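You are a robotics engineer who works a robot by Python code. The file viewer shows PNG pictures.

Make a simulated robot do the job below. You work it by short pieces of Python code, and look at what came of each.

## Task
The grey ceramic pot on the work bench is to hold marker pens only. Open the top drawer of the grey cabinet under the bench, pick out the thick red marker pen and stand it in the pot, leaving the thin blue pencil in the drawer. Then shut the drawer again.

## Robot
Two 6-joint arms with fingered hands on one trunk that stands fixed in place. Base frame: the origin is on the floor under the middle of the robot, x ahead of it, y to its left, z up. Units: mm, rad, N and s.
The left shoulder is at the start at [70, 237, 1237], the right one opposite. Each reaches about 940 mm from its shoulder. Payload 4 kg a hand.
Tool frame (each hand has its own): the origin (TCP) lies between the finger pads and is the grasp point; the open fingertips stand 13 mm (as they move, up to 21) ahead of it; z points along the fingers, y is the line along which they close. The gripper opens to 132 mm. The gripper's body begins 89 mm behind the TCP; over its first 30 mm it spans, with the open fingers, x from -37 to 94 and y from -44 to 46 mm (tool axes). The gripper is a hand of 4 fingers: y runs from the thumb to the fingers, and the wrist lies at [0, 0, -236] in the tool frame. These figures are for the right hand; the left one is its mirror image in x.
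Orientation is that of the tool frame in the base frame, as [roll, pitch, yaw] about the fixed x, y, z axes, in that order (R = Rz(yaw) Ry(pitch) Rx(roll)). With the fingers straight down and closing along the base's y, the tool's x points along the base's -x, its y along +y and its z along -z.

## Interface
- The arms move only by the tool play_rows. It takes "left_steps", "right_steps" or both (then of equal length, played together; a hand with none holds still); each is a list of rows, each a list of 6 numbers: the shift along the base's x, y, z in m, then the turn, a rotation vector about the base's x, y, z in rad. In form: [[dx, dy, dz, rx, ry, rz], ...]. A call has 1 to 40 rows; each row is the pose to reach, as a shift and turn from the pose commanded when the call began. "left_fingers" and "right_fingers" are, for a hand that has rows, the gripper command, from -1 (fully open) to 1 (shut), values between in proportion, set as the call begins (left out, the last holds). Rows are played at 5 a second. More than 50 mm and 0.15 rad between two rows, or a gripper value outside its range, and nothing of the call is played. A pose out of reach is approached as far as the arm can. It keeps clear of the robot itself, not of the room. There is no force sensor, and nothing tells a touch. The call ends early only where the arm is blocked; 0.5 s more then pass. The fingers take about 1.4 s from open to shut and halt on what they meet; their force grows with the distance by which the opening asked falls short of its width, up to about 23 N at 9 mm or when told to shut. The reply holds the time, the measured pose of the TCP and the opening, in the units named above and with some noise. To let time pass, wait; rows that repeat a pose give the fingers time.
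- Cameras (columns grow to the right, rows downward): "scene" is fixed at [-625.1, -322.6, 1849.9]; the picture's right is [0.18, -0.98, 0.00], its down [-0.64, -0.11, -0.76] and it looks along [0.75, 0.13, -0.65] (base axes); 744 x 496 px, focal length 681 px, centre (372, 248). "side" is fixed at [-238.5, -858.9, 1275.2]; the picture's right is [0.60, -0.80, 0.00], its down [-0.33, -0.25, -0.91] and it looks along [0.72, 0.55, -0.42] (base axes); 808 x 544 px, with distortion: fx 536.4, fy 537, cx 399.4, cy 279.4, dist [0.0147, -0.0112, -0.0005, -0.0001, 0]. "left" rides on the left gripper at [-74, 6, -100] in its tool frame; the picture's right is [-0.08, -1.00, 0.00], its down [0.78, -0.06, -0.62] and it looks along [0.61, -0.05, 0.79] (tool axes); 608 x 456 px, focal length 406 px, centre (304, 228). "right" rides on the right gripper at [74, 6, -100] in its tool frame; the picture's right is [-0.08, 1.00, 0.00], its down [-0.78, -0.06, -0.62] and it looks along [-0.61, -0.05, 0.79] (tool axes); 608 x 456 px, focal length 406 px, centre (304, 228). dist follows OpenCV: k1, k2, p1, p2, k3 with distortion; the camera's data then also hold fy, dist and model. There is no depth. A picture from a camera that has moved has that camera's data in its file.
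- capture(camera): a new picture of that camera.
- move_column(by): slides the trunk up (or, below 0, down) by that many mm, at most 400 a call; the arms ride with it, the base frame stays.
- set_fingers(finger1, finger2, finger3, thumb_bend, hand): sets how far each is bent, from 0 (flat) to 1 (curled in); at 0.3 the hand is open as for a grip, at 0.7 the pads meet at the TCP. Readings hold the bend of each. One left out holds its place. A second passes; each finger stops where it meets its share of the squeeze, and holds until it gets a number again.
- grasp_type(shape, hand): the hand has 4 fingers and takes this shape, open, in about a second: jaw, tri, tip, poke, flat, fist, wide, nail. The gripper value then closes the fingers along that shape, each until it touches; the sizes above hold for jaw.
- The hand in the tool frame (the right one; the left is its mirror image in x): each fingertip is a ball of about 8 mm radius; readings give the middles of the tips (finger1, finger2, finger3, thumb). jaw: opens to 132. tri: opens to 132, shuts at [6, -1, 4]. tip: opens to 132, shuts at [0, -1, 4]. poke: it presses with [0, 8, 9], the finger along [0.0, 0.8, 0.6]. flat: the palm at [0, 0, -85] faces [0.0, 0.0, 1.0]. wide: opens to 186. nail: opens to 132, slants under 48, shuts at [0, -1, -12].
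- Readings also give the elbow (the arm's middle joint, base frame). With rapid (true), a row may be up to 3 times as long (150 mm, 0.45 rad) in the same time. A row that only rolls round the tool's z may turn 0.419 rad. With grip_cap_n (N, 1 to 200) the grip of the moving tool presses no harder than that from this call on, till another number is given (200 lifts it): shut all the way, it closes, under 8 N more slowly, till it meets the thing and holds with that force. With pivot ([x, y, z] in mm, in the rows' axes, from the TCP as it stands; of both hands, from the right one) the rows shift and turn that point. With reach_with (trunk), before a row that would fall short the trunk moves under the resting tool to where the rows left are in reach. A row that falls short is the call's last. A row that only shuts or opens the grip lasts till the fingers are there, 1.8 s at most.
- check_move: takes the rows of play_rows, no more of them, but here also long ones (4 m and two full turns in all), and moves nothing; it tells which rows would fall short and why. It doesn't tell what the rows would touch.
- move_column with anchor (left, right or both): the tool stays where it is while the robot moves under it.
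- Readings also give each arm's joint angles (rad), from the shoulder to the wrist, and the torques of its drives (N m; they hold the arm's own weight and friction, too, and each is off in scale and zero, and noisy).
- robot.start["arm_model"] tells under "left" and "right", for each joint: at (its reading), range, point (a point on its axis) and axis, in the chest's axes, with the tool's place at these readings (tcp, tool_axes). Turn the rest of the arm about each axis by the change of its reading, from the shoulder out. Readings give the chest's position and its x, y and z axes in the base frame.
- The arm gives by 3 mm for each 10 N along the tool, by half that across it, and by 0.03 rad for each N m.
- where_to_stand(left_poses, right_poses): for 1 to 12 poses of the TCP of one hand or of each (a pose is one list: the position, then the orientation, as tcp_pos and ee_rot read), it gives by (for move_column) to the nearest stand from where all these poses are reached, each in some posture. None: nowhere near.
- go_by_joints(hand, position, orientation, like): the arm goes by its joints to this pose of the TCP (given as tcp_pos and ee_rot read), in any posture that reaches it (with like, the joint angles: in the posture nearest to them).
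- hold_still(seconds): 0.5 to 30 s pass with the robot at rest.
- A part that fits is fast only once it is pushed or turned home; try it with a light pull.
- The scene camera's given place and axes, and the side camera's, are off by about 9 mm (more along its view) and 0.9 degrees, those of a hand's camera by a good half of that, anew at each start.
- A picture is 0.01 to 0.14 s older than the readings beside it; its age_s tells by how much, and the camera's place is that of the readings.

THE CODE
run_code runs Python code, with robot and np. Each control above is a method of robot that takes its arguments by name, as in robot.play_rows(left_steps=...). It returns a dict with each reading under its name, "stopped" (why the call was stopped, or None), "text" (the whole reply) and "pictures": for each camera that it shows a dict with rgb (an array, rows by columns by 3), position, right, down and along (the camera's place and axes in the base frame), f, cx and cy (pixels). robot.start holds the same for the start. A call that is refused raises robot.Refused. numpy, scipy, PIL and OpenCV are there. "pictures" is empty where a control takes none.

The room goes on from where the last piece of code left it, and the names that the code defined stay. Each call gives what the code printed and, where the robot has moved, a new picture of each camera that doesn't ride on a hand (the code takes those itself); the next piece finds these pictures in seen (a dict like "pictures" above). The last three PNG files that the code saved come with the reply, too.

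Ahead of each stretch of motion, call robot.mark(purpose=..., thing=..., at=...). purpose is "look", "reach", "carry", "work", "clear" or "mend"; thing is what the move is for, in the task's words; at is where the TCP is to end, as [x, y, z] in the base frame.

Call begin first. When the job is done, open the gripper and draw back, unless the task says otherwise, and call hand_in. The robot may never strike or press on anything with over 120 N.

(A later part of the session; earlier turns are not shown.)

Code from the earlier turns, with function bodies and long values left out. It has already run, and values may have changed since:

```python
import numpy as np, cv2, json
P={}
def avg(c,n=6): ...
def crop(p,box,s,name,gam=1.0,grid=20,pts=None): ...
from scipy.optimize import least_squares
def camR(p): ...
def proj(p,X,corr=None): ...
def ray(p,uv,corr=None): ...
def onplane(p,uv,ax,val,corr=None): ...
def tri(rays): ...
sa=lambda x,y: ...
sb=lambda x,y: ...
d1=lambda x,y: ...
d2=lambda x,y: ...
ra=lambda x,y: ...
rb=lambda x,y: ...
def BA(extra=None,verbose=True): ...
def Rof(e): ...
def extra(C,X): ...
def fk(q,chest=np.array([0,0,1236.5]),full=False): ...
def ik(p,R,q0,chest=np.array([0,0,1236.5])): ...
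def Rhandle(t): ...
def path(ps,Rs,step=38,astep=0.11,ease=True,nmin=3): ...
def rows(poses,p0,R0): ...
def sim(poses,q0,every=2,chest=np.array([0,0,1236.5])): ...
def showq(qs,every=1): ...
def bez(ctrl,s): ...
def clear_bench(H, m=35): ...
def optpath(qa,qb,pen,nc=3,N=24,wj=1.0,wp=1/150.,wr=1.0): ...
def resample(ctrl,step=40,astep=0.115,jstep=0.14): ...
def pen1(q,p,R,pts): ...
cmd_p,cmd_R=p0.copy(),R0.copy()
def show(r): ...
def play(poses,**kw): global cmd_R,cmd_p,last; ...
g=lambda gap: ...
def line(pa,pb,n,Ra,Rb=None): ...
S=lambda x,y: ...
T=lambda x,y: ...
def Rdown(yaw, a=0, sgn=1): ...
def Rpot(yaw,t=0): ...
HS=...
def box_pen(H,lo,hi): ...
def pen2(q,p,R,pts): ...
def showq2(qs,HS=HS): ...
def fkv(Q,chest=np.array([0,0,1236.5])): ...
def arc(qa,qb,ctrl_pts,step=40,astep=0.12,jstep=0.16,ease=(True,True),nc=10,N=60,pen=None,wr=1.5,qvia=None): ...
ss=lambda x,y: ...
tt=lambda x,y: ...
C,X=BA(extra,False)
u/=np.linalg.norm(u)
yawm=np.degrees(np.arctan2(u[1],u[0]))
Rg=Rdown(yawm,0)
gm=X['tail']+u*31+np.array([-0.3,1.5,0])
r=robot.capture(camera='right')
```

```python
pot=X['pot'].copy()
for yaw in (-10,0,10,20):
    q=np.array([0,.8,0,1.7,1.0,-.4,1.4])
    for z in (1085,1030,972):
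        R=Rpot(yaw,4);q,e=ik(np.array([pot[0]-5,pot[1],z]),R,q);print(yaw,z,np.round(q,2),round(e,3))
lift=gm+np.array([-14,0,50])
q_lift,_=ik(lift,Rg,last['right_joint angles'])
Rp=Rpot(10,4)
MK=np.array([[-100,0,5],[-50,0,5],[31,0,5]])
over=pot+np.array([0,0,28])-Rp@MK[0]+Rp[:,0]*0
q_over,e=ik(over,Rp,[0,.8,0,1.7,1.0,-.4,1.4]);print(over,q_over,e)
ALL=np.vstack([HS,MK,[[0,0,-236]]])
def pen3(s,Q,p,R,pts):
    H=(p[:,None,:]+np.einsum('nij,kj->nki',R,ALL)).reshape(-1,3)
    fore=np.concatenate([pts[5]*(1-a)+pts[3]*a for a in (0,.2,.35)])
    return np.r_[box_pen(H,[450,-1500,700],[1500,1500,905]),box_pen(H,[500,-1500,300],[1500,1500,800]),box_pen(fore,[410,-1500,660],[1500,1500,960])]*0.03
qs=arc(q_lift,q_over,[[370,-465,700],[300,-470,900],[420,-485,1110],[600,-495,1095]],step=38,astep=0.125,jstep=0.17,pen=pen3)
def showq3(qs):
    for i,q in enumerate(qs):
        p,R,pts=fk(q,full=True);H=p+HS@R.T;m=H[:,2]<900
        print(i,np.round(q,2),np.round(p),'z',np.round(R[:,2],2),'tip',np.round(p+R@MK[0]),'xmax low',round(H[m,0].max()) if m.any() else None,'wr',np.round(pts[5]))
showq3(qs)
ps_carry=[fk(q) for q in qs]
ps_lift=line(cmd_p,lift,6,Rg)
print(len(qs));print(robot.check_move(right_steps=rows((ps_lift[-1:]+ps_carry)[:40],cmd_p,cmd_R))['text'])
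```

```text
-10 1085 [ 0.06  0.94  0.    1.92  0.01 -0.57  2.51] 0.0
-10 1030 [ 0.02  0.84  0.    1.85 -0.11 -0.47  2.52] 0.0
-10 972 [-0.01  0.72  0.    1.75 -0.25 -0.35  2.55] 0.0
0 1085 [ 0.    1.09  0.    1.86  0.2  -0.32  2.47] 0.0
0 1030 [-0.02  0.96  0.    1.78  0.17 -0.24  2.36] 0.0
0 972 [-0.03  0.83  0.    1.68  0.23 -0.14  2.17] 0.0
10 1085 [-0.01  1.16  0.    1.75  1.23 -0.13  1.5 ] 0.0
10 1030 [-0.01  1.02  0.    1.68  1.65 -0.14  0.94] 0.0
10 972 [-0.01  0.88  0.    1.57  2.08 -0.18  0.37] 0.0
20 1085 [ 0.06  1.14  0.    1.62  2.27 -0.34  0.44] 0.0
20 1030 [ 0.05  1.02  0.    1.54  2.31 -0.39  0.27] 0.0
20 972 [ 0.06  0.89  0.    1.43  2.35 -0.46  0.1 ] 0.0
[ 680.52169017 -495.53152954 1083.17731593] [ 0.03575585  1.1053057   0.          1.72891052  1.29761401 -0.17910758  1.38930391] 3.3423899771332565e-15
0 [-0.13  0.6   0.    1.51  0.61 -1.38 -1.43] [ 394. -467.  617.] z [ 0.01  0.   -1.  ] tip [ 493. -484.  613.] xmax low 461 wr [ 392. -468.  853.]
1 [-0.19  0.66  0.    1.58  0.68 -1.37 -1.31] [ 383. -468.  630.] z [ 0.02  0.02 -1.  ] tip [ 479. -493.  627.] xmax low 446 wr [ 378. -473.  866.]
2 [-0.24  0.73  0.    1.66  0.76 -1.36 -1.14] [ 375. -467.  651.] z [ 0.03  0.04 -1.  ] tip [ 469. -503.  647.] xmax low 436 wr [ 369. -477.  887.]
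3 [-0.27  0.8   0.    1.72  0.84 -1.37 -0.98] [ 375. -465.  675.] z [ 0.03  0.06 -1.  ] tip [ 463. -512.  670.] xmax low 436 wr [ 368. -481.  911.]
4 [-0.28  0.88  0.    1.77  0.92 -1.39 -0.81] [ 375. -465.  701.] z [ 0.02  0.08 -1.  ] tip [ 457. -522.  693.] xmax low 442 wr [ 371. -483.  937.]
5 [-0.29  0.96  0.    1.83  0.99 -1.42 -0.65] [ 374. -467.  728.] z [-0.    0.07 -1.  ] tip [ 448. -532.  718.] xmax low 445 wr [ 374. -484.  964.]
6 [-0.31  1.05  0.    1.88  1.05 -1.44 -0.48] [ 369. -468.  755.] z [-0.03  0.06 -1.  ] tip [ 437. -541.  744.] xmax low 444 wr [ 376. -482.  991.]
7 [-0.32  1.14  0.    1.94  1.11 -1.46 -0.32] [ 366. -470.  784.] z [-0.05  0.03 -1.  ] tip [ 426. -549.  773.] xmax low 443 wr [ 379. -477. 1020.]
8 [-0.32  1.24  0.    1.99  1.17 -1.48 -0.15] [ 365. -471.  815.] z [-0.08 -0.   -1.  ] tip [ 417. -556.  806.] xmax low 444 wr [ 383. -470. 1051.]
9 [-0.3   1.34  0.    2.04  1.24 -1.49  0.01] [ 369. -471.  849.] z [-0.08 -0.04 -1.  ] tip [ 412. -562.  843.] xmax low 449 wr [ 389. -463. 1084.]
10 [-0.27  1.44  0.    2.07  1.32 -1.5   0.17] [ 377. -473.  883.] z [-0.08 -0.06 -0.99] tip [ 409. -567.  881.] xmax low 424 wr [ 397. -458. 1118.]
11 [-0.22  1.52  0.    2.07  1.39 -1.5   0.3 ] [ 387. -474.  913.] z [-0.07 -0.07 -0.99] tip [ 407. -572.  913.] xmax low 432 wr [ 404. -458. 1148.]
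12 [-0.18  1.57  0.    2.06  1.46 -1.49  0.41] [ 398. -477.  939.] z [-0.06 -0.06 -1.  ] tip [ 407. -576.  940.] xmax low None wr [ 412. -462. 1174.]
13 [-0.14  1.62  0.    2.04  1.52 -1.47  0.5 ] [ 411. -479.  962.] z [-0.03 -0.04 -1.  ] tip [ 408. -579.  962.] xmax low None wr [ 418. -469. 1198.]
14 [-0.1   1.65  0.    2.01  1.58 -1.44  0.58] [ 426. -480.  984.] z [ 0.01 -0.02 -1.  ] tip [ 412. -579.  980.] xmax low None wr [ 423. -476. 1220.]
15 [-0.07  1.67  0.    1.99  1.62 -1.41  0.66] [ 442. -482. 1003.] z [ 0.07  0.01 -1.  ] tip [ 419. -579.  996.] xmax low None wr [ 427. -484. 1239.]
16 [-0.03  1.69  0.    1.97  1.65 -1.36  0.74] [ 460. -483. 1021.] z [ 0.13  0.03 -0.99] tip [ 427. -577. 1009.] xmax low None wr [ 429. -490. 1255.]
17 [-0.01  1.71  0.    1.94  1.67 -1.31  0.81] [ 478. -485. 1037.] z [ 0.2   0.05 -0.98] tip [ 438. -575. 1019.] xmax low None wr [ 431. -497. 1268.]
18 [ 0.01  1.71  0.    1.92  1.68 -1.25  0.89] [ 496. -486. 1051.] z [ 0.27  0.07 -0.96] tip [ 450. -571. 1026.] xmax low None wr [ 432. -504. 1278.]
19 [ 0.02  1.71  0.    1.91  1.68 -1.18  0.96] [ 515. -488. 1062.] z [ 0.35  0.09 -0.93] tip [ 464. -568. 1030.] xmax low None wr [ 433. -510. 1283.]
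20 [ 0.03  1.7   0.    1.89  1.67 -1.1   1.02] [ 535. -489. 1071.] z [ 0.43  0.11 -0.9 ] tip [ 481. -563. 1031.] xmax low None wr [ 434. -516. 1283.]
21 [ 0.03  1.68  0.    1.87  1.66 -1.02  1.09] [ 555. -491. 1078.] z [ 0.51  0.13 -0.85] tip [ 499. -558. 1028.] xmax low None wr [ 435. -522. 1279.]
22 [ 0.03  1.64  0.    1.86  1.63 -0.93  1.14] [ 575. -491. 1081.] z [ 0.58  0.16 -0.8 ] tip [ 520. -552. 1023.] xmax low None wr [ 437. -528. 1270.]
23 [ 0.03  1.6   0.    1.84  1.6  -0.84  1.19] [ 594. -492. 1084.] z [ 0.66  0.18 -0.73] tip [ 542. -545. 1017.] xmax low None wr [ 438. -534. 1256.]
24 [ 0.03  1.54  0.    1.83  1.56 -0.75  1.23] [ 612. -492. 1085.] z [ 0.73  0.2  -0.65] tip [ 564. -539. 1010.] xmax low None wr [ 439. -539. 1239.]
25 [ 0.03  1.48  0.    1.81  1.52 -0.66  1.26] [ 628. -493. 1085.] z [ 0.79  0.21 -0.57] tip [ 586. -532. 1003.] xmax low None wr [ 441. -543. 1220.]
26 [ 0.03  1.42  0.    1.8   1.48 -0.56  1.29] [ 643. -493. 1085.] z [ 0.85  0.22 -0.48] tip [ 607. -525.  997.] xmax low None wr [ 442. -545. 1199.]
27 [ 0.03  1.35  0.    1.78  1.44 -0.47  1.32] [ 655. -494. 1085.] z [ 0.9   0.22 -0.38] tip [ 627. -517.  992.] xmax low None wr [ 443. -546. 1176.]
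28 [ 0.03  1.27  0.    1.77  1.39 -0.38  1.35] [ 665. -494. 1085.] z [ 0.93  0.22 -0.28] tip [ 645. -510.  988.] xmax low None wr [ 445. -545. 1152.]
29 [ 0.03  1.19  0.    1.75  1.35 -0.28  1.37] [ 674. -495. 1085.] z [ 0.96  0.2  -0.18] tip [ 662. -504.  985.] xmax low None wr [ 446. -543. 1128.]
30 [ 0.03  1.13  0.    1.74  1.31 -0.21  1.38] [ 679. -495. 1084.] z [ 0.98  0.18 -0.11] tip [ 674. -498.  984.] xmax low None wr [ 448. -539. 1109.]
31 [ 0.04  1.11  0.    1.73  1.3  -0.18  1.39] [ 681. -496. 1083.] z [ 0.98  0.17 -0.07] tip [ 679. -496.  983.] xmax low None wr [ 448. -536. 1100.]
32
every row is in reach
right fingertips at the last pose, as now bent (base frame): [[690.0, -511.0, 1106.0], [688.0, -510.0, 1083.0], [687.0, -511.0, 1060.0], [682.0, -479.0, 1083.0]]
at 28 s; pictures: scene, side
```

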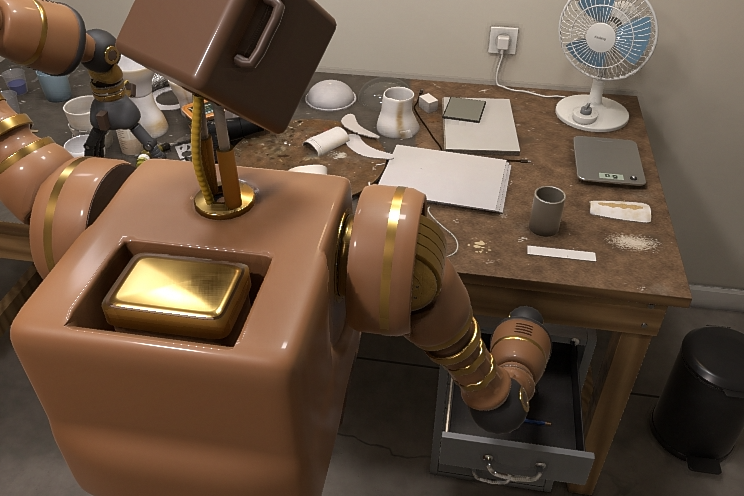

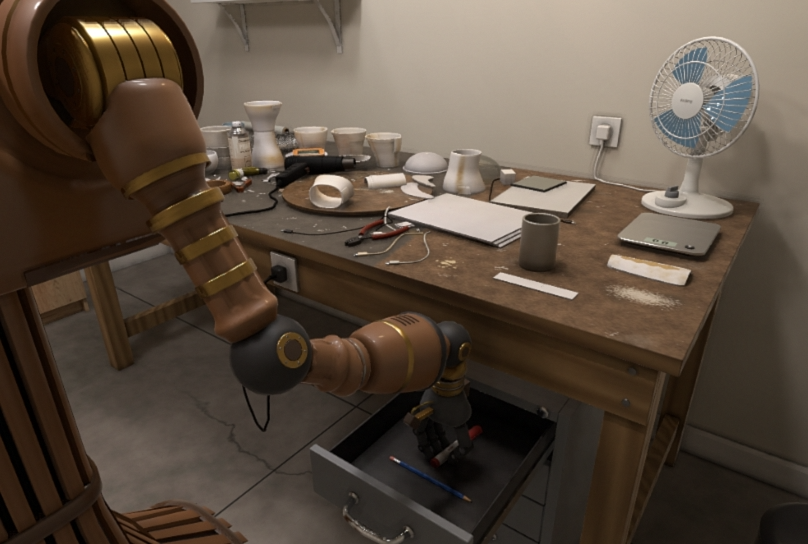

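```python
Rp=Rpot(20,4)
over=pot+np.array([0,0,28])-Rp@MK[0]
q_over,e=ik(over,Rp,[0.06,1.14,0,1.62,2.27,-.34,.44]);print(over,q_over,e)
def pen3(s,Q,p,R,pts):
    H=(p[:,None,:]+np.einsum('nij,kj->nki',R,ALL)).reshape(-1,3)
    fore=np.concatenate([pts[5]*(1-a)+pts[3]*a for a in (0,.2,.35)])
    return np.r_[np.r_[box_pen(H,[450,-1500,700],[1500,1500,905]),box_pen(H,[500,-1500,300],[1500,1500,800]),box_pen(fore,[410,-1500,660],[1500,1500,960])]*0.03,np.maximum(0,Q[:,1]-1.3)*3,np.maximum(0,Q[:,5]+0.3)*3]
qs=arc(q_lift,q_over,[[380,-465,700],[320,-475,900],[430,-490,1110],[600,-497,1095]],step=38,astep=0.125,jstep=0.17,pen=pen3,wr=0.7)
showq3(qs)
ps_carry=[fk(q) for q in qs]
print(len(qs));print(robot.check_move(right_steps=rows((ps_lift[-1:]+ps_carry)[:40],cmd_p,cmd_R))['text'])
robot.mark(purpose='carry',thing='red marker pen',at=[float(v) for v in over])
r=play(line(cmd_p,lift,6,Rg))
P['r9']=avg('right',3)
crop(P['r9'],(0,0,608,456),2,'a.png',0.6,grid=50)
crop(avg('side'),(385,385,505,495),8,'b.png',0.5)
```

```text
[ 680.43200908 -495.19683518 1083.17731593] [ 0.10050925  1.09314635  0.          1.59332405  2.17064193 -0.37482024  0.50240637] 2.0758396310186505e-15
0 [-0.12  0.6   0.    1.5   0.64 -1.39 -1.46] [ 395. -466.  616.] z [ 0.    0.03 -1.  ] tip [ 493. -482.  611.] xmax low 462 wr [ 394. -472.  852.]
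1 [-0.17  0.67  0.    1.53  0.76 -1.37 -1.39] [ 384. -467.  628.] z [ 0.    0.08 -1.  ] tip [ 481. -489.  622.] xmax low 450 wr [ 383. -487.  864.]
2 [-0.2   0.75  0.    1.56  0.91 -1.37 -1.29] [ 378. -467.  648.] z [-0.    0.16 -0.99] tip [ 473. -497.  638.] xmax low 443 wr [ 379. -504.  882.]
3 [-0.2   0.81  0.    1.57  1.05 -1.39 -1.21] [ 380. -466.  670.] z [-0.01  0.23 -0.97] tip [ 471. -504.  655.] xmax low 444 wr [ 383. -521.  900.]
4 [-0.18  0.87  0.    1.55  1.19 -1.42 -1.14] [ 383. -467.  694.] z [-0.03  0.31 -0.95] tip [ 471. -510.  672.] xmax low 447 wr [ 390. -539.  919.]
5 [-0.17  0.92  0.    1.53  1.33 -1.46 -1.09] [ 383. -467.  717.] z [-0.05  0.39 -0.92] tip [ 466. -515.  687.] xmax low 451 wr [ 395. -559.  935.]
6 [-0.16  0.98  0.    1.5   1.47 -1.51 -1.06] [ 378. -468.  741.] z [-0.08  0.47 -0.88] tip [ 456. -516.  702.] xmax low 449 wr [ 398. -580.  949.]
7 [-0.16  1.03  0.    1.47  1.63 -1.56 -1.04] [ 372. -470.  771.] z [-0.12  0.56 -0.82] tip [ 446. -516.  722.] xmax low 446 wr [ 399. -602.  965.]
8 [-0.15  1.1   0.    1.45  1.77 -1.61 -1.02] [ 369. -472.  807.] z [-0.14  0.63 -0.77] tip [ 440. -516.  752.] xmax low 446 wr [ 402. -620.  988.]
9 [-0.14  1.17  0.    1.46  1.87 -1.65 -0.99] [ 374. -475.  843.] z [-0.15  0.65 -0.74] tip [ 443. -517.  785.] xmax low 451 wr [ 409. -629. 1018.]
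10 [-0.12  1.23  0.    1.48  1.95 -1.67 -0.9 ] [ 382. -476.  879.] z [-0.15  0.66 -0.73] tip [ 448. -521.  817.] xmax low 431 wr [ 418. -633. 1051.]
11 [-0.09  1.27  0.    1.48  2.01 -1.69 -0.77] [ 393. -477.  910.] z [-0.14  0.68 -0.72] tip [ 450. -527.  844.] xmax low 442 wr [ 426. -639. 1079.]
12 [-0.06  1.28  0.    1.46  2.06 -1.7  -0.64] [ 403. -479.  931.] z [-0.12  0.71 -0.7 ] tip [ 450. -533.  862.] xmax low 380 wr [ 430. -646. 1096.]
13 [-0.02  1.29  0.    1.44  2.1  -1.71 -0.52] [ 412. -481.  950.] z [-0.09  0.73 -0.68] tip [ 450. -538.  877.] xmax low None wr [ 433. -653. 1110.]
14 [ 0.01  1.3   0.    1.42  2.14 -1.71 -0.4 ] [ 423. -483.  968.] z [-0.05  0.75 -0.65] tip [ 450. -541.  892.] xmax low None wr [ 435. -661. 1123.]
15 [ 0.05  1.3   0.    1.4   2.18 -1.71 -0.28] [ 437. -485.  988.] z [-0.    0.78 -0.63] tip [ 454. -542.  908.] xmax low None wr [ 437. -669. 1136.]
16 [ 0.09  1.3   0.    1.37  2.23 -1.68 -0.17] [ 455. -486. 1009.] z [ 0.06  0.8  -0.59] tip [ 463. -542.  926.] xmax low None wr [ 439. -676. 1149.]
17 [ 0.13  1.3   0.    1.36  2.26 -1.63 -0.07] [ 477. -487. 1030.] z [ 0.15  0.82 -0.56] tip [ 479. -540.  945.] xmax low None wr [ 441. -681. 1161.]
18 [ 0.16  1.3   0.    1.35  2.29 -1.55  0.02] [ 501. -489. 1049.] z [ 0.24  0.82 -0.52] tip [ 497. -538.  961.] xmax low None wr [ 443. -682. 1172.]
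19 [ 0.18  1.3   0.    1.36  2.31 -1.46  0.1 ] [ 525. -491. 1064.] z [ 0.34  0.8  -0.49] tip [ 517. -536.  974.] xmax low None wr [ 444. -680. 1180.]
20 [ 0.18  1.3   0.    1.38  2.31 -1.34  0.17] [ 549. -492. 1074.] z [ 0.44  0.77 -0.46] tip [ 537. -533.  984.] xmax low None wr [ 446. -675. 1183.]
21 [ 0.17  1.3   0.    1.41  2.31 -1.21  0.24] [ 573. -493. 1081.] z [ 0.53  0.73 -0.43] tip [ 559. -530.  989.] xmax low None wr [ 448. -666. 1182.]
22 [ 0.16  1.29  0.    1.44  2.3  -1.08  0.3 ] [ 597. -494. 1085.] z [ 0.62  0.68 -0.39] tip [ 581. -526.  991.] xmax low None wr [ 450. -655. 1177.]
23 [ 0.15  1.27  0.    1.47  2.28 -0.93  0.35] [ 619. -494. 1086.] z [ 0.71  0.62 -0.34] tip [ 603. -521.  991.] xmax low None wr [ 452. -641. 1167.]
24 [ 0.14  1.24  0.    1.5   2.26 -0.79  0.39] [ 639. -494. 1086.] z [ 0.78  0.56 -0.29] tip [ 625. -515.  989.] xmax low None wr [ 455. -626. 1154.]
25 [ 0.12  1.2   0.    1.54  2.23 -0.65  0.43] [ 655. -494. 1086.] z [ 0.84  0.49 -0.22] tip [ 644. -509.  987.] xmax low None wr [ 456. -611. 1137.]
26 [ 0.11  1.15  0.    1.57  2.2  -0.51  0.47] [ 669. -495. 1085.] z [ 0.89  0.42 -0.15] tip [ 662. -503.  985.] xmax low None wr [ 458. -594. 1120.]
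27 [ 0.1   1.11  0.    1.58  2.18 -0.42  0.49] [ 677. -495. 1084.] z [ 0.93  0.37 -0.09] tip [ 674. -498.  984.] xmax low None wr [ 459. -582. 1106.]
28 [ 0.1   1.09  0.    1.59  2.17 -0.37  0.5 ] [ 680. -495. 1083.] z [ 0.94  0.34 -0.07] tip [ 679. -496.  983.] xmax low None wr [ 459. -576. 1100.]
29
every row is in reach
right fingertips at the last pose, as now bent (base frame): [[692.0, -509.0, 1106.0], [691.0, -508.0, 1083.0], [689.0, -510.0, 1060.0], [679.0, -478.0, 1083.0]]
t 29.2 stopped None
right_tcp_pos [404.0, -464.5, 610.4]
right_ee_rot [-3.139, -0.002, 3.004]
right_finger_gap 13.7
right_bend [0.66, 0.66, 0.66, 0.66]
right_fingertips [[23.2, 14.1, 4.6], [-0.3, 14.1, 4.9], [-22.7, 13.8, 4.9], [0.4, -14.9, 3.2]]
right_joint angles [-0.091, 0.565, 0.0, 1.47, 0.571, -1.395, -1.487]
right_joint torques [7.46, 8.81, -1.13, 4.52, 0.22, 0.05, 0.07]
chest position [-0.0, 0.9, 1237.6]
err [ 1.9  0.6 -1.6] [-0.002  0.002 -0.004]
at 29 s; pictures: scene, side, a.png, b.png
```

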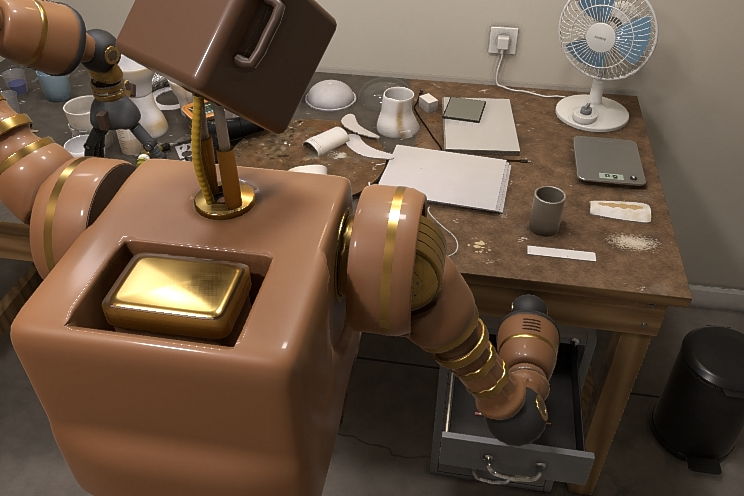

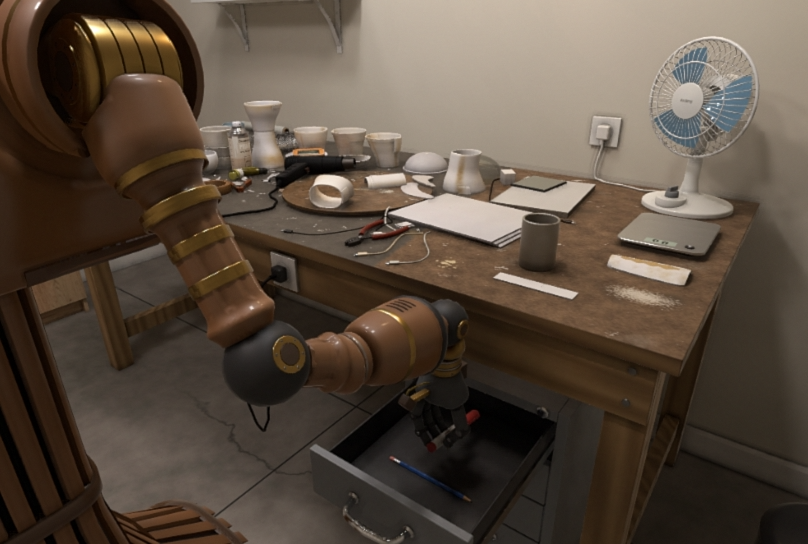

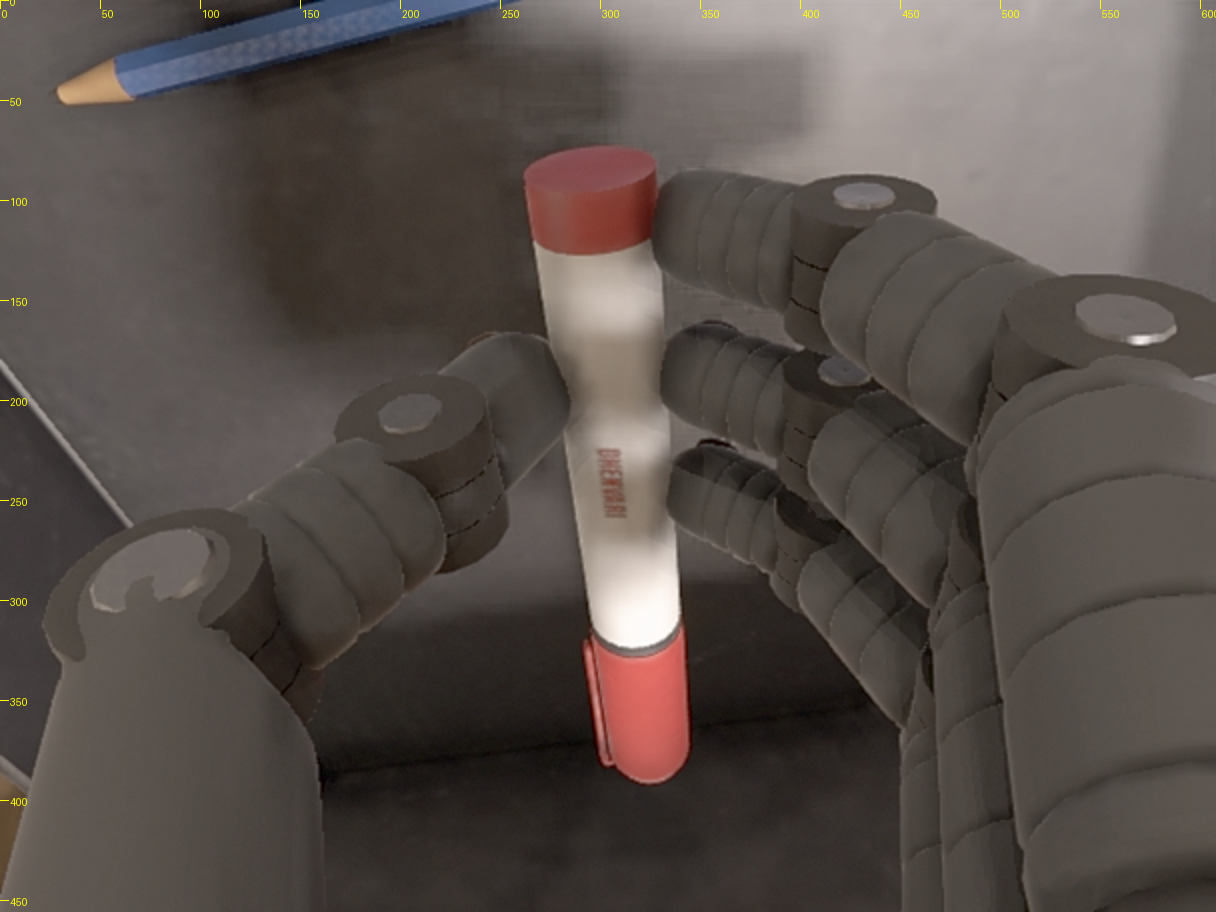

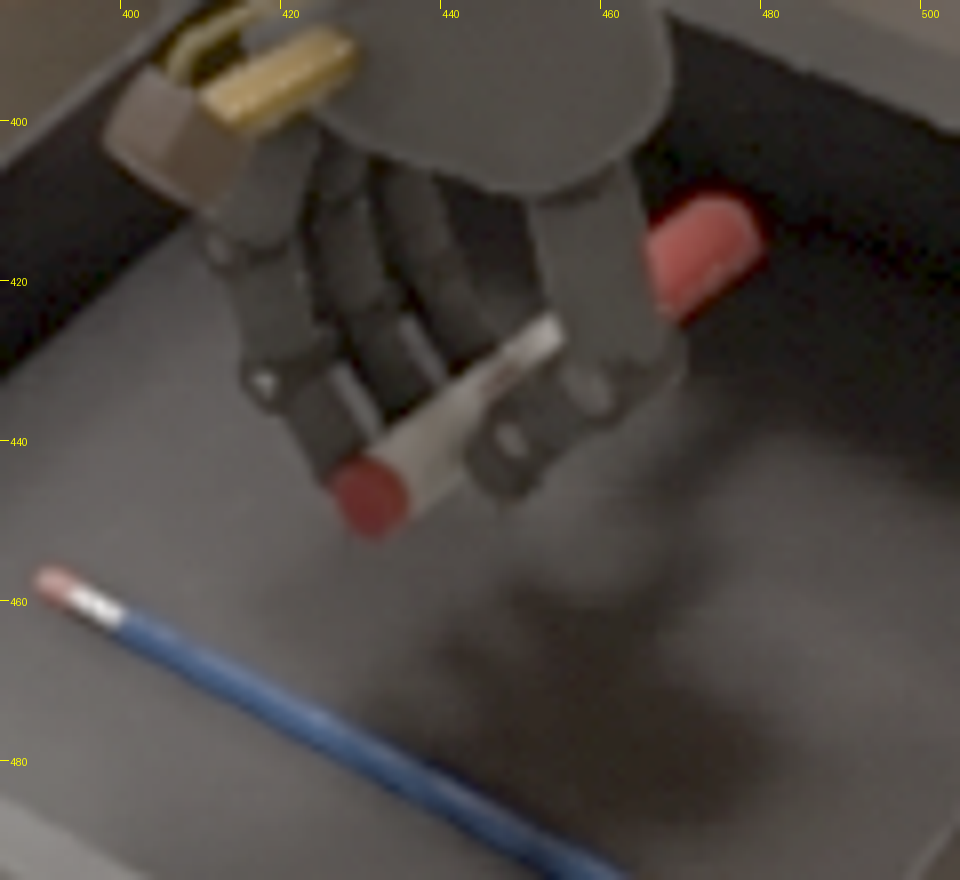

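```python
robot.mark(purpose='carry',thing='red marker pen',at=[float(v) for v in over])
r=play(ps_carry)
P['r10']=avg('right',4);P['side10']=avg('side');P['scene10']=avg('scene')
tcp=np.array(last['right_tcp_pos']);Rt=Rof(last['right_ee_rot'])
mk=tcp+MK@Rt.T
ring=np.array([pot+35*np.array([np.cos(a),np.sin(a),0]) for a in np.linspace(0,6.28,13)]+[pot])
crop(P['r10'],(0,0,608,456),2,'a.png',0.7,grid=50,pts=proj(P['r10'],np.vstack([mk,ring]),C['right']))
crop(P['side10'],(470,100,620,290),6,'b.png',0.7,pts=proj(P['side'],np.vstack([mk,ring]),C['side']))
crop(P['scene10'],(490,110,620,250),7,'c.png',0.7,pts=proj(P['scene'],np.vstack([mk,ring]),C['scene']))
```

```text
t 35.4 stopped None
right_tcp_pos [681.6, -497.3, 1082.9]
right_ee_rot [-3.121, -1.502, 0.324]
right_finger_gap 13.1
right_bend [0.67, 0.67, 0.67, 0.66]
right_fingertips [[23.2, 14.1, 4.6], [-0.3, 14.1, 4.9], [-23.2, 12.4, 4.6], [0.4, -14.9, 3.2]]
right_joint angles [0.103, 1.089, 0.0, 1.59, 2.166, -0.374, 0.504]
right_joint torques [12.16, 14.64, -1.13, 2.7, 0.56, 0.71, 0.01]
chest position [-0.0, 0.9, 1237.6]
err [ 1.2 -2.1 -0.3] [ 0.002 -0.    -0.005]
at 35 s; pictures: scene, side, a.png, b.png, c.png
```

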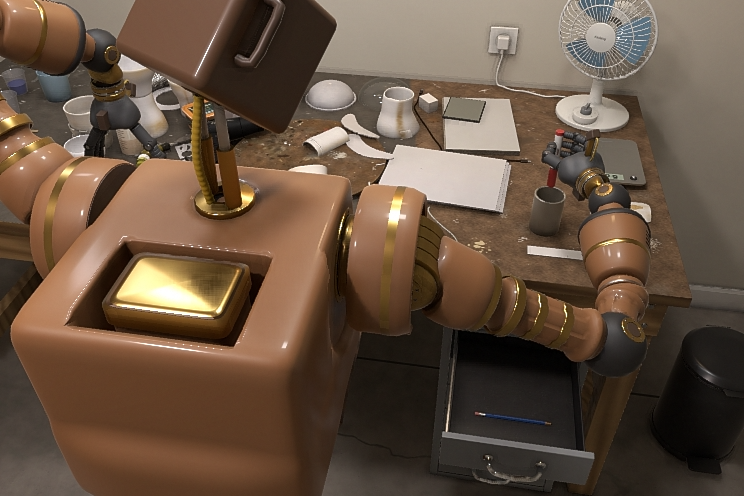

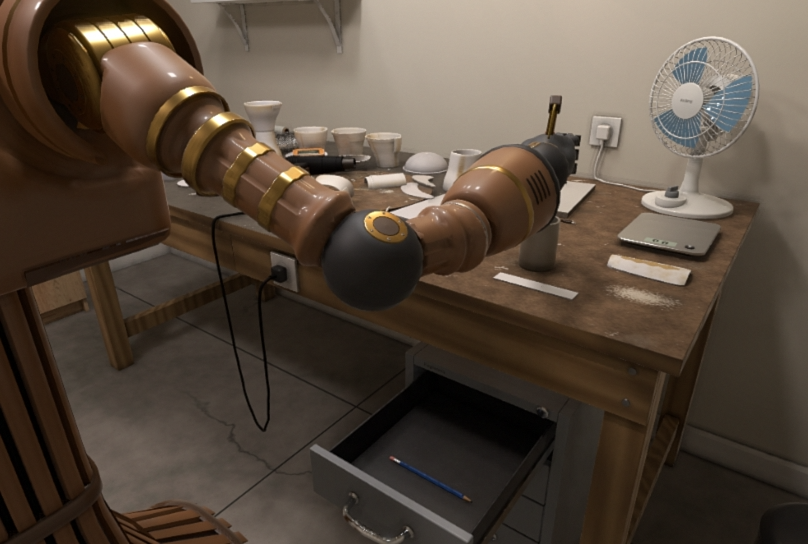

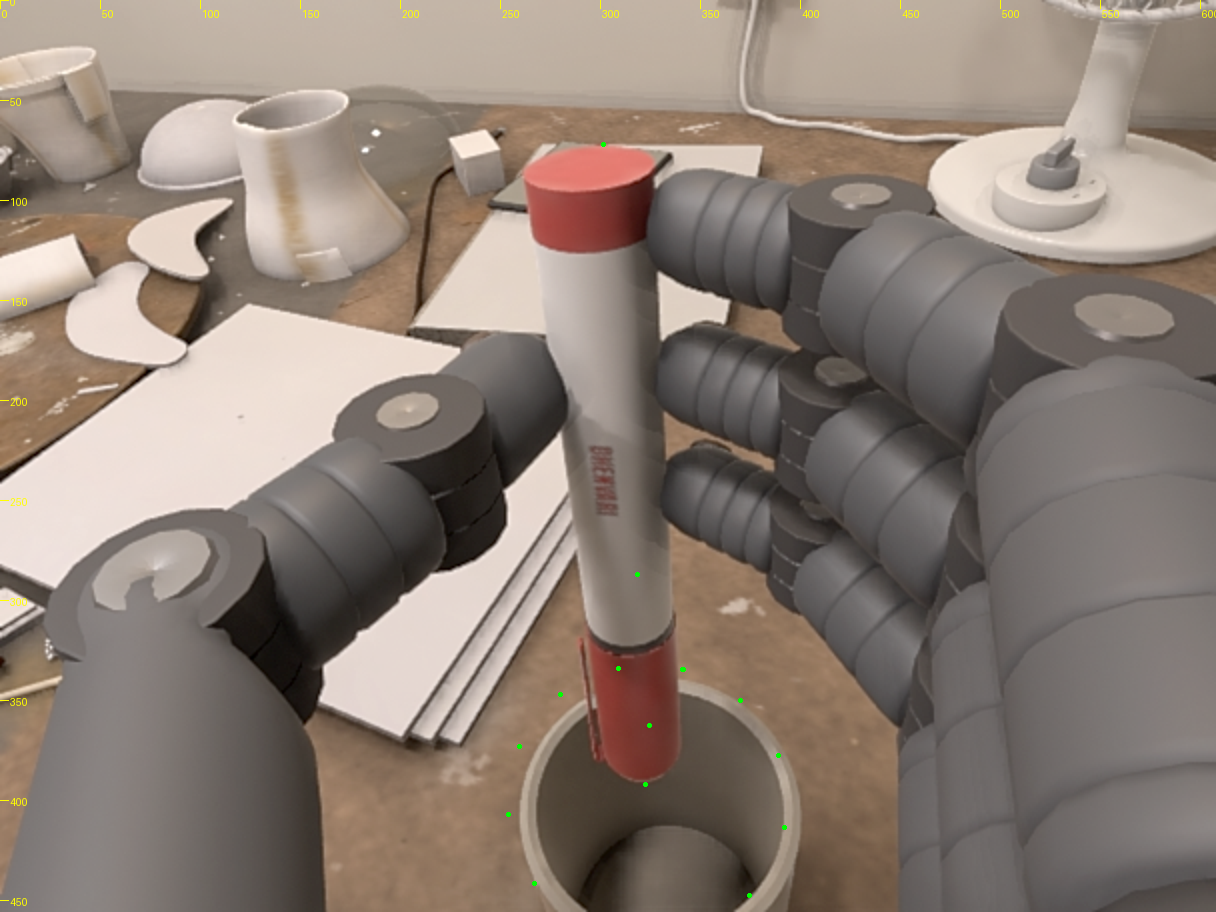

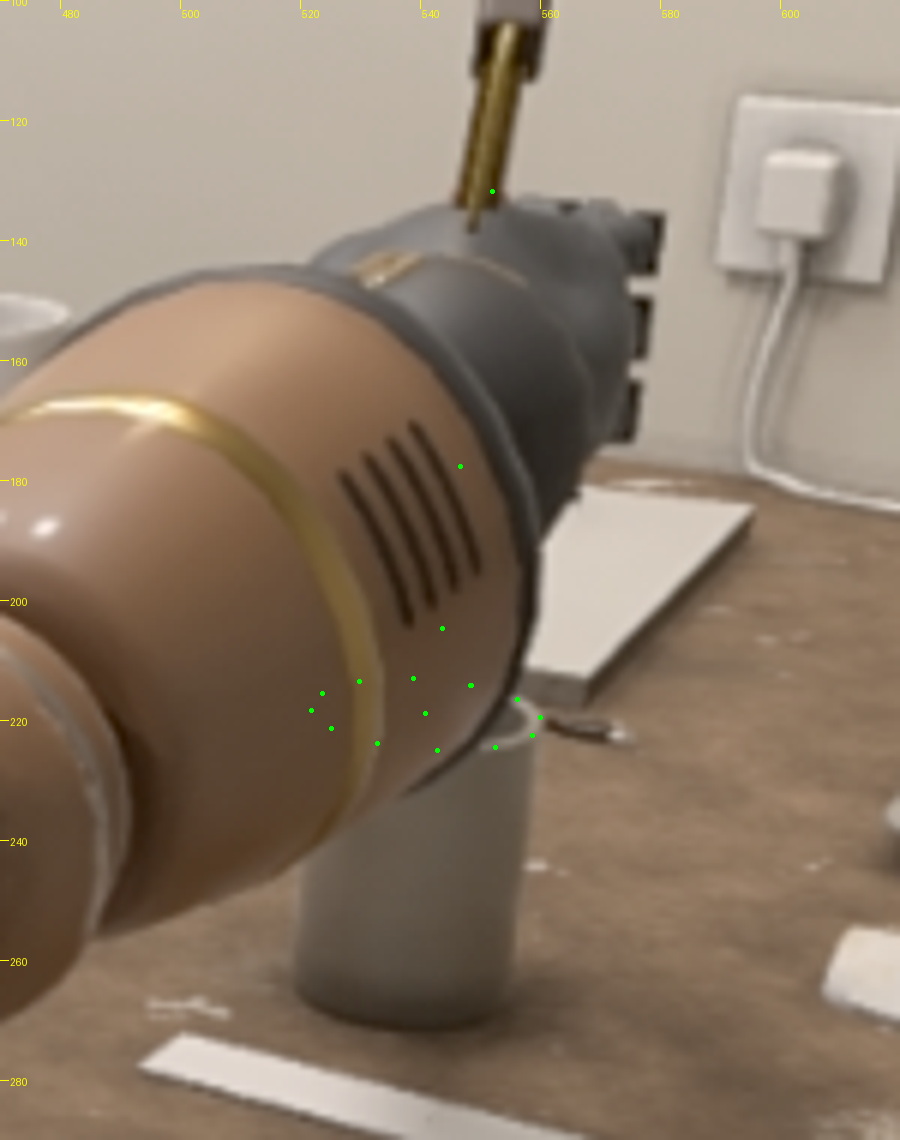

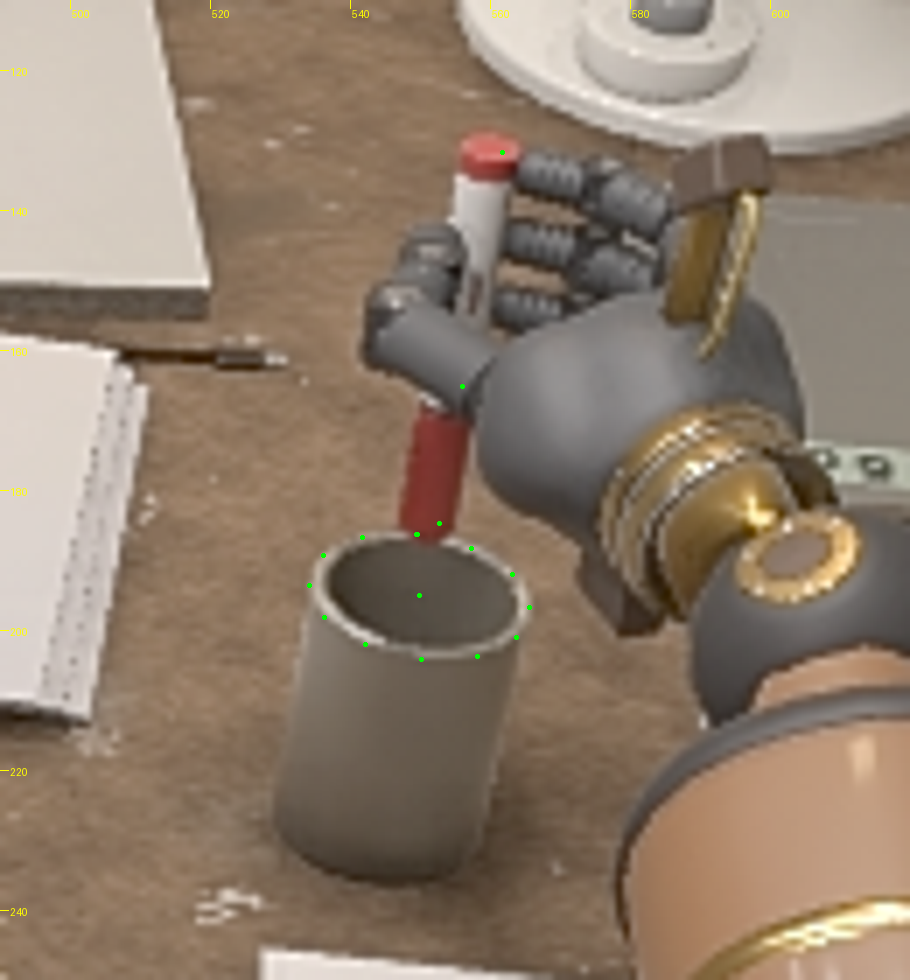

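```python
rimp=np.array([(520,810),(800,810),(700,683),(580,702),(772,730),(535,752),(546,897),(785,872)])/2
for z in (949,952,955,958):
    W=np.array([onplane(P['r10'],uv,2,z,C['right']) for uv in rimp])
    o=least_squares(lambda v:np.hypot(W[:,0]-v[0],W[:,1]-v[1])-v[2],[678,-496,35]);print(z,np.round(o.x,1),np.round(o.fun,1))
bot=np.array([(672,826),(585,880),(750,872),(620,842),(715,836)])/2
for z in (862,866,870,875,880):
    W=np.array([onplane(P['r10'],uv,2,z,C['right']) for uv in bot]);print(z,np.round(np.hypot(W[:,0]-676,W[:,1]+500),1))
t=tri([ray(P['r10'],(295.5,84),C['right']),ray(P['scene'],(490+490/7,110+150/7),C['scene'])]);print(t,(t-tcp)@Rt)
for uv in [(295.5,84),(316,315),(322,375)]:
    o,d=ray(P['r10'],uv,C['right']);o=(o-tcp)@Rt;d=d@Rt
    print([np.round(o+d*(z-o[2])/d[2],1) for z in (5,7,9)])
crop(P['r10'],(240,310,420,456),6,'a.png',0.6,grid=20,pts=np.vstack([rimp,bot]))
```

```text
949 [ 679.  -498.8   35.6] [ 0.   0.1 -0.1 -0.4  0.6 -0.1  0.4 -0.6]
952 [ 677.6 -499.3   35.1] [ 0.   0.1 -0.1 -0.4  0.6 -0.1  0.4 -0.6]
955 [ 676.3 -499.8   34.6] [ 0.   0.1 -0.1 -0.4  0.6 -0.1  0.4 -0.6]
958 [ 675.  -500.3   34. ] [ 0.   0.1 -0.1 -0.3  0.6 -0.1  0.4 -0.6]
862 [33.5 32.1 33.2 32.4 34.4]
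866 [31.8 31.  32.2 30.9 32.9]
870 [30.1 29.9 31.1 29.3 31.4]
875 [27.9 28.7 30.  27.4 29.5]
880 [25.8 27.5 28.8 25.5 27.7]
[ 692.46850027 -491.6598012  1109.97939056] [27.847018   -1.6760249  10.24519707]
[array([28.1, -1.9,  5. ]), array([27.5, -2. ,  7. ]), array([26.8, -2.1,  9. ])]
[array([-66.1,  -2. ,   5. ]), array([-68.5,  -2.1,   7. ]), array([-70.9,  -2.2,   9. ])]
[array([-109.9,   -1.7,    5. ]), array([-113.1,   -1.8,    7. ]), array([-116.3,   -1.9,    9. ])]
at 35 s; pictures: a.png
```

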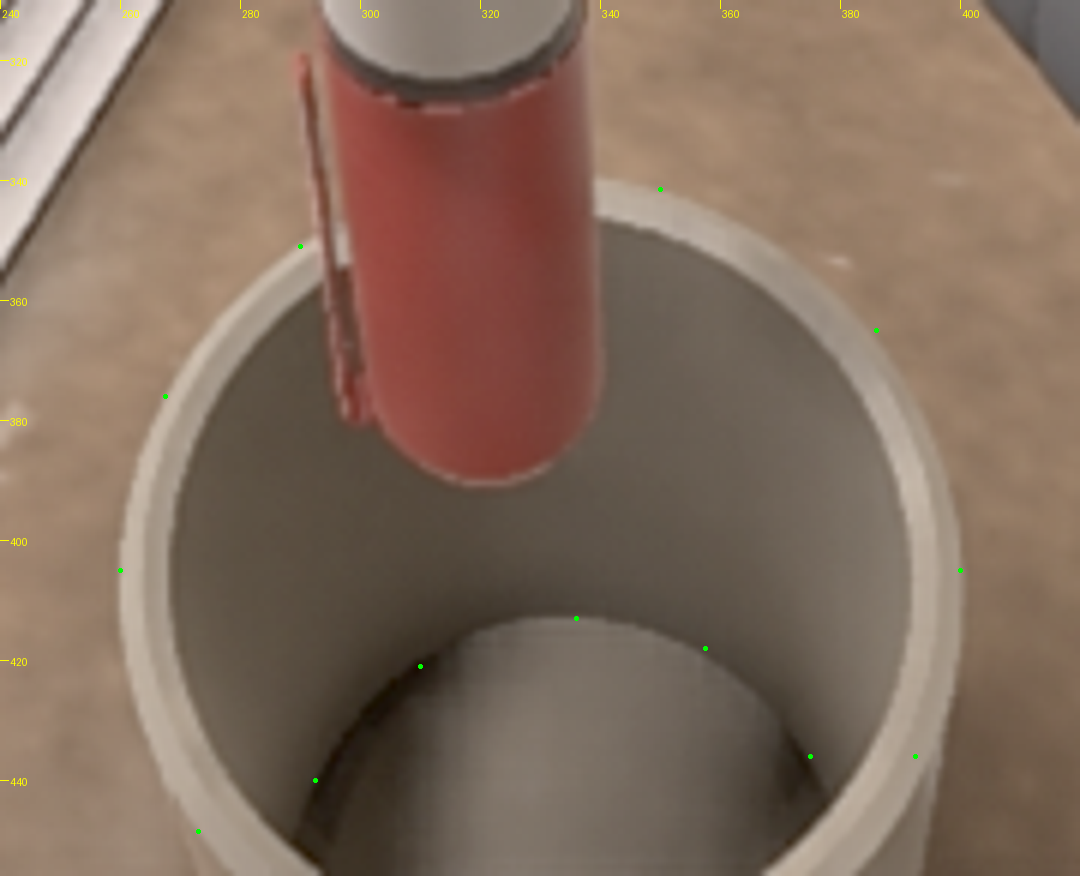

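```python
potc=np.array([677.5,-498.5,867.])
mb=np.array([-105,-2,6.])
setp=potc-Rp@mb+np.array([-1,1.5,0]);print(setp)
in1=setp+np.array([0,0,25.])
robot.mark(purpose='carry',thing='red marker pen',at=[float(v) for v in setp])
r=play(line(cmd_p,in1,8,Rp))
P['r11']=avg('right',3);P['scene11']=avg('scene')
crop(P['r11'],(0,0,608,456),2,'a.png',0.7,grid=50)
crop(P['scene11'],(490,130,620,260),7,'c.png',0.7)
```

```text
[ 678.44233141 -498.42140473  972.16276412]
t 37.3 stopped None
right_tcp_pos [678.9, -500.3, 996.7]
right_ee_rot [-3.132, -1.505, 0.334]
right_finger_gap 13.1
right_bend [0.67, 0.67, 0.67, 0.66]
right_fingertips [[23.2, 14.1, 4.6], [-0.3, 14.1, 4.9], [-23.2, 12.4, 4.6], [0.4, -14.9, 3.2]]
right_joint angles [0.079, 0.935, 0.0, 1.464, 2.307, -0.44, 0.183]
right_joint torques [11.29, 14.02, -0.88, 3.87, 0.51, 0.42, 0.06]
chest position [0.1, 0.9, 1237.6]
err [ 0.5 -1.9 -0.5] [ 0.002 -0.004 -0.005]
at 37 s; pictures: scene, side, a.png, c.png
```

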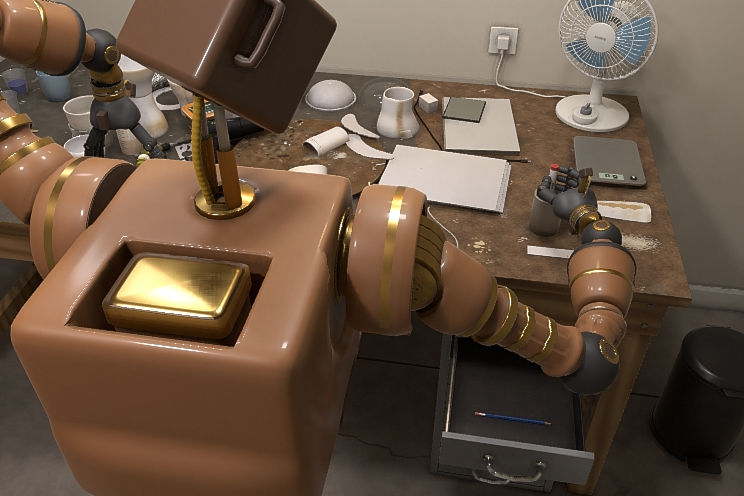

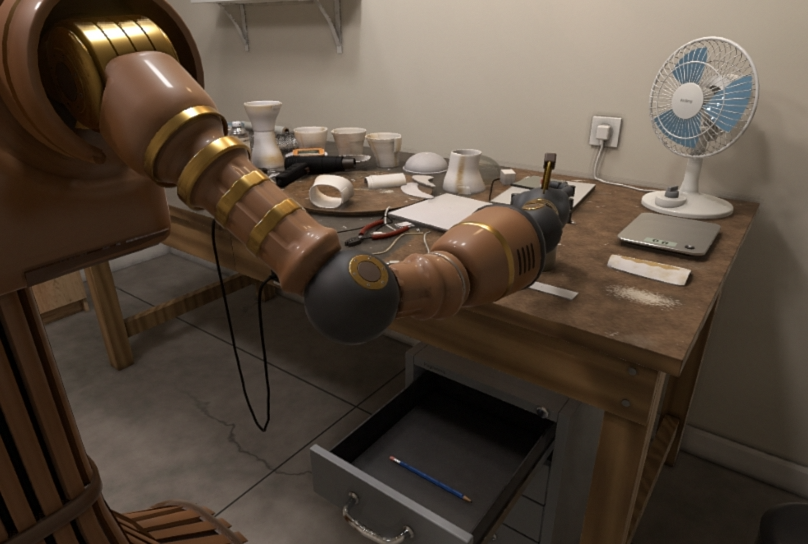

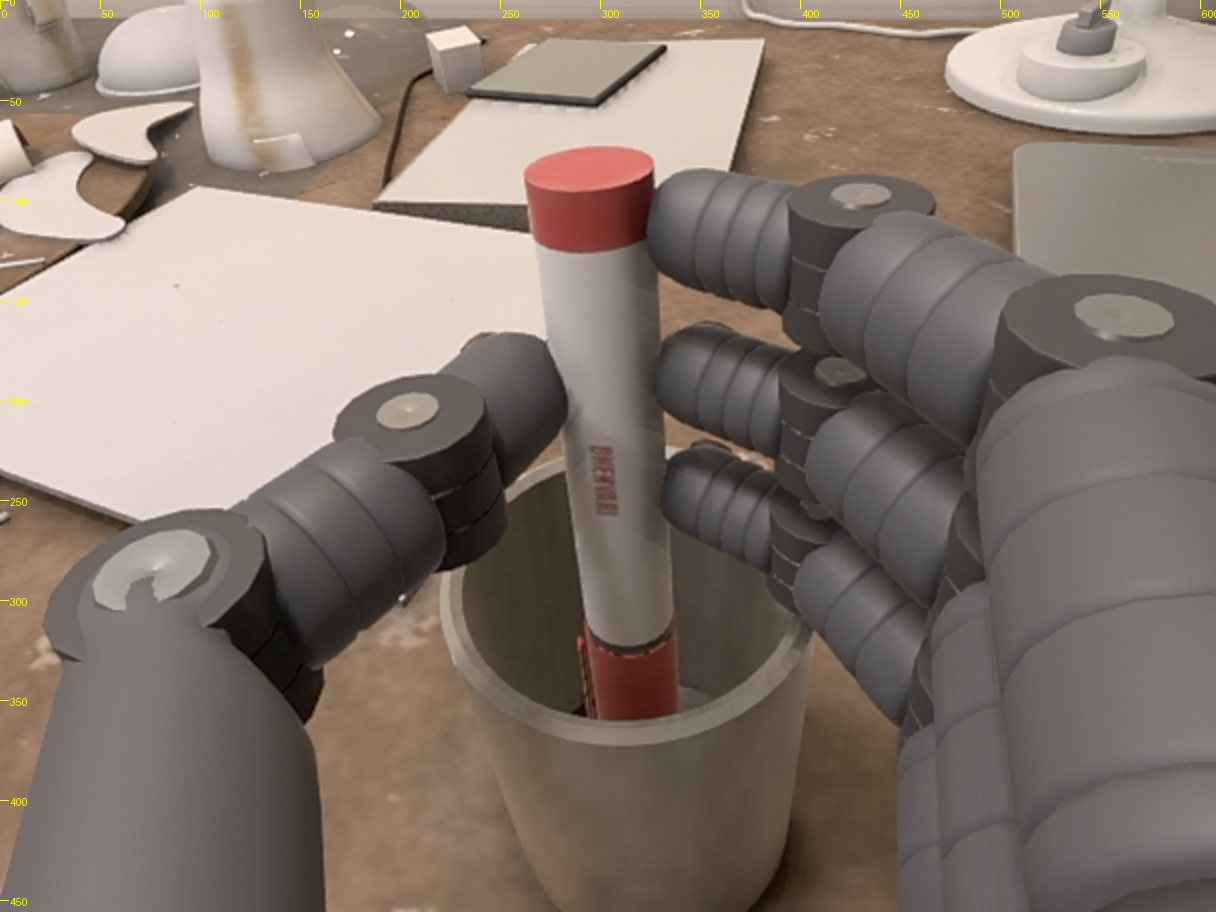

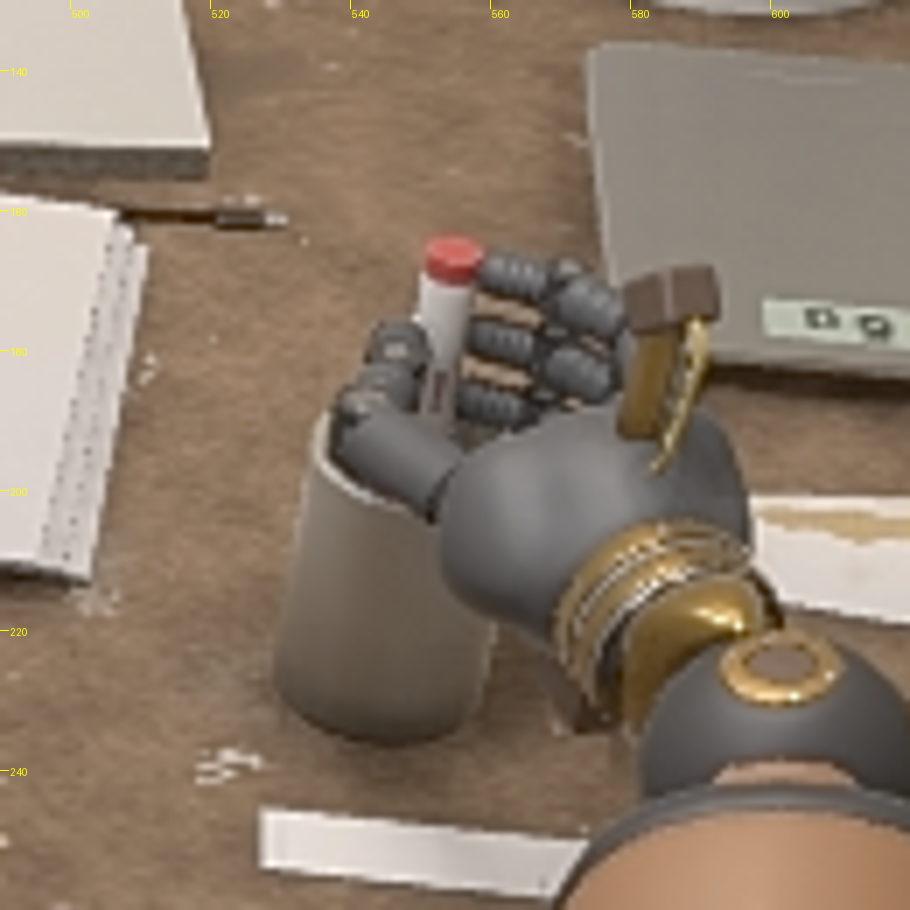

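```python
r=robot.set_fingers(finger1=0.37,finger3=0.37,hand='right');show(r);last=r
P['r12']=avg('right',3)
crop(P['r12'],(0,0,608,456),2,'a.png',0.7,grid=50)
rimq=np.array([(440,605),(460,670),(520,722),(620,745),(720,725),(790,665),(520,478),(555,460)])/2
for z in (951,954,957):
    W=np.array([onplane(P['r11'],uv,2,z,C['right']) for uv in rimq])
    o=least_squares(lambda v:np.hypot(W[:,0]-v[0],W[:,1]-v[1])-v[2],[678,-496,35]);print(z,np.round(o.x,1),np.round(o.fun,1))
```

```text
t 38.4 stopped None
right_tcp_pos [678.9, -500.5, 996.9]
right_ee_rot [-3.134, -1.503, 0.334]
right_finger_gap 36.5
right_bend [0.53, 0.64, 0.53, 0.68]
right_fingertips [[23.3, 34.0, 8.2], [-0.6, 17.4, 6.7], [-23.3, 34.3, 9.3], [0.2, -11.9, 2.9]]
right_joint angles [0.079, 0.937, 0.0, 1.464, 2.306, -0.438, 0.187]
right_joint torques [12.04, 14.22, -0.84, 3.69, 0.59, 0.35, -0.03]
chest position [-0.0, 0.9, 1237.6]
951 [ 679.2 -497.9   35.6] [-0.1  0.   0.   0.   0.3 -0.3 -0.2  0.3]
954 [ 676.9 -498.9   34.7] [-0.1  0.   0.   0.   0.3 -0.3 -0.2  0.3]
957 [ 674.6 -499.9   33.8] [-0.1  0.   0.   0.   0.3 -0.3 -0.2  0.2]
at 38 s; pictures: scene, side, a.png
```

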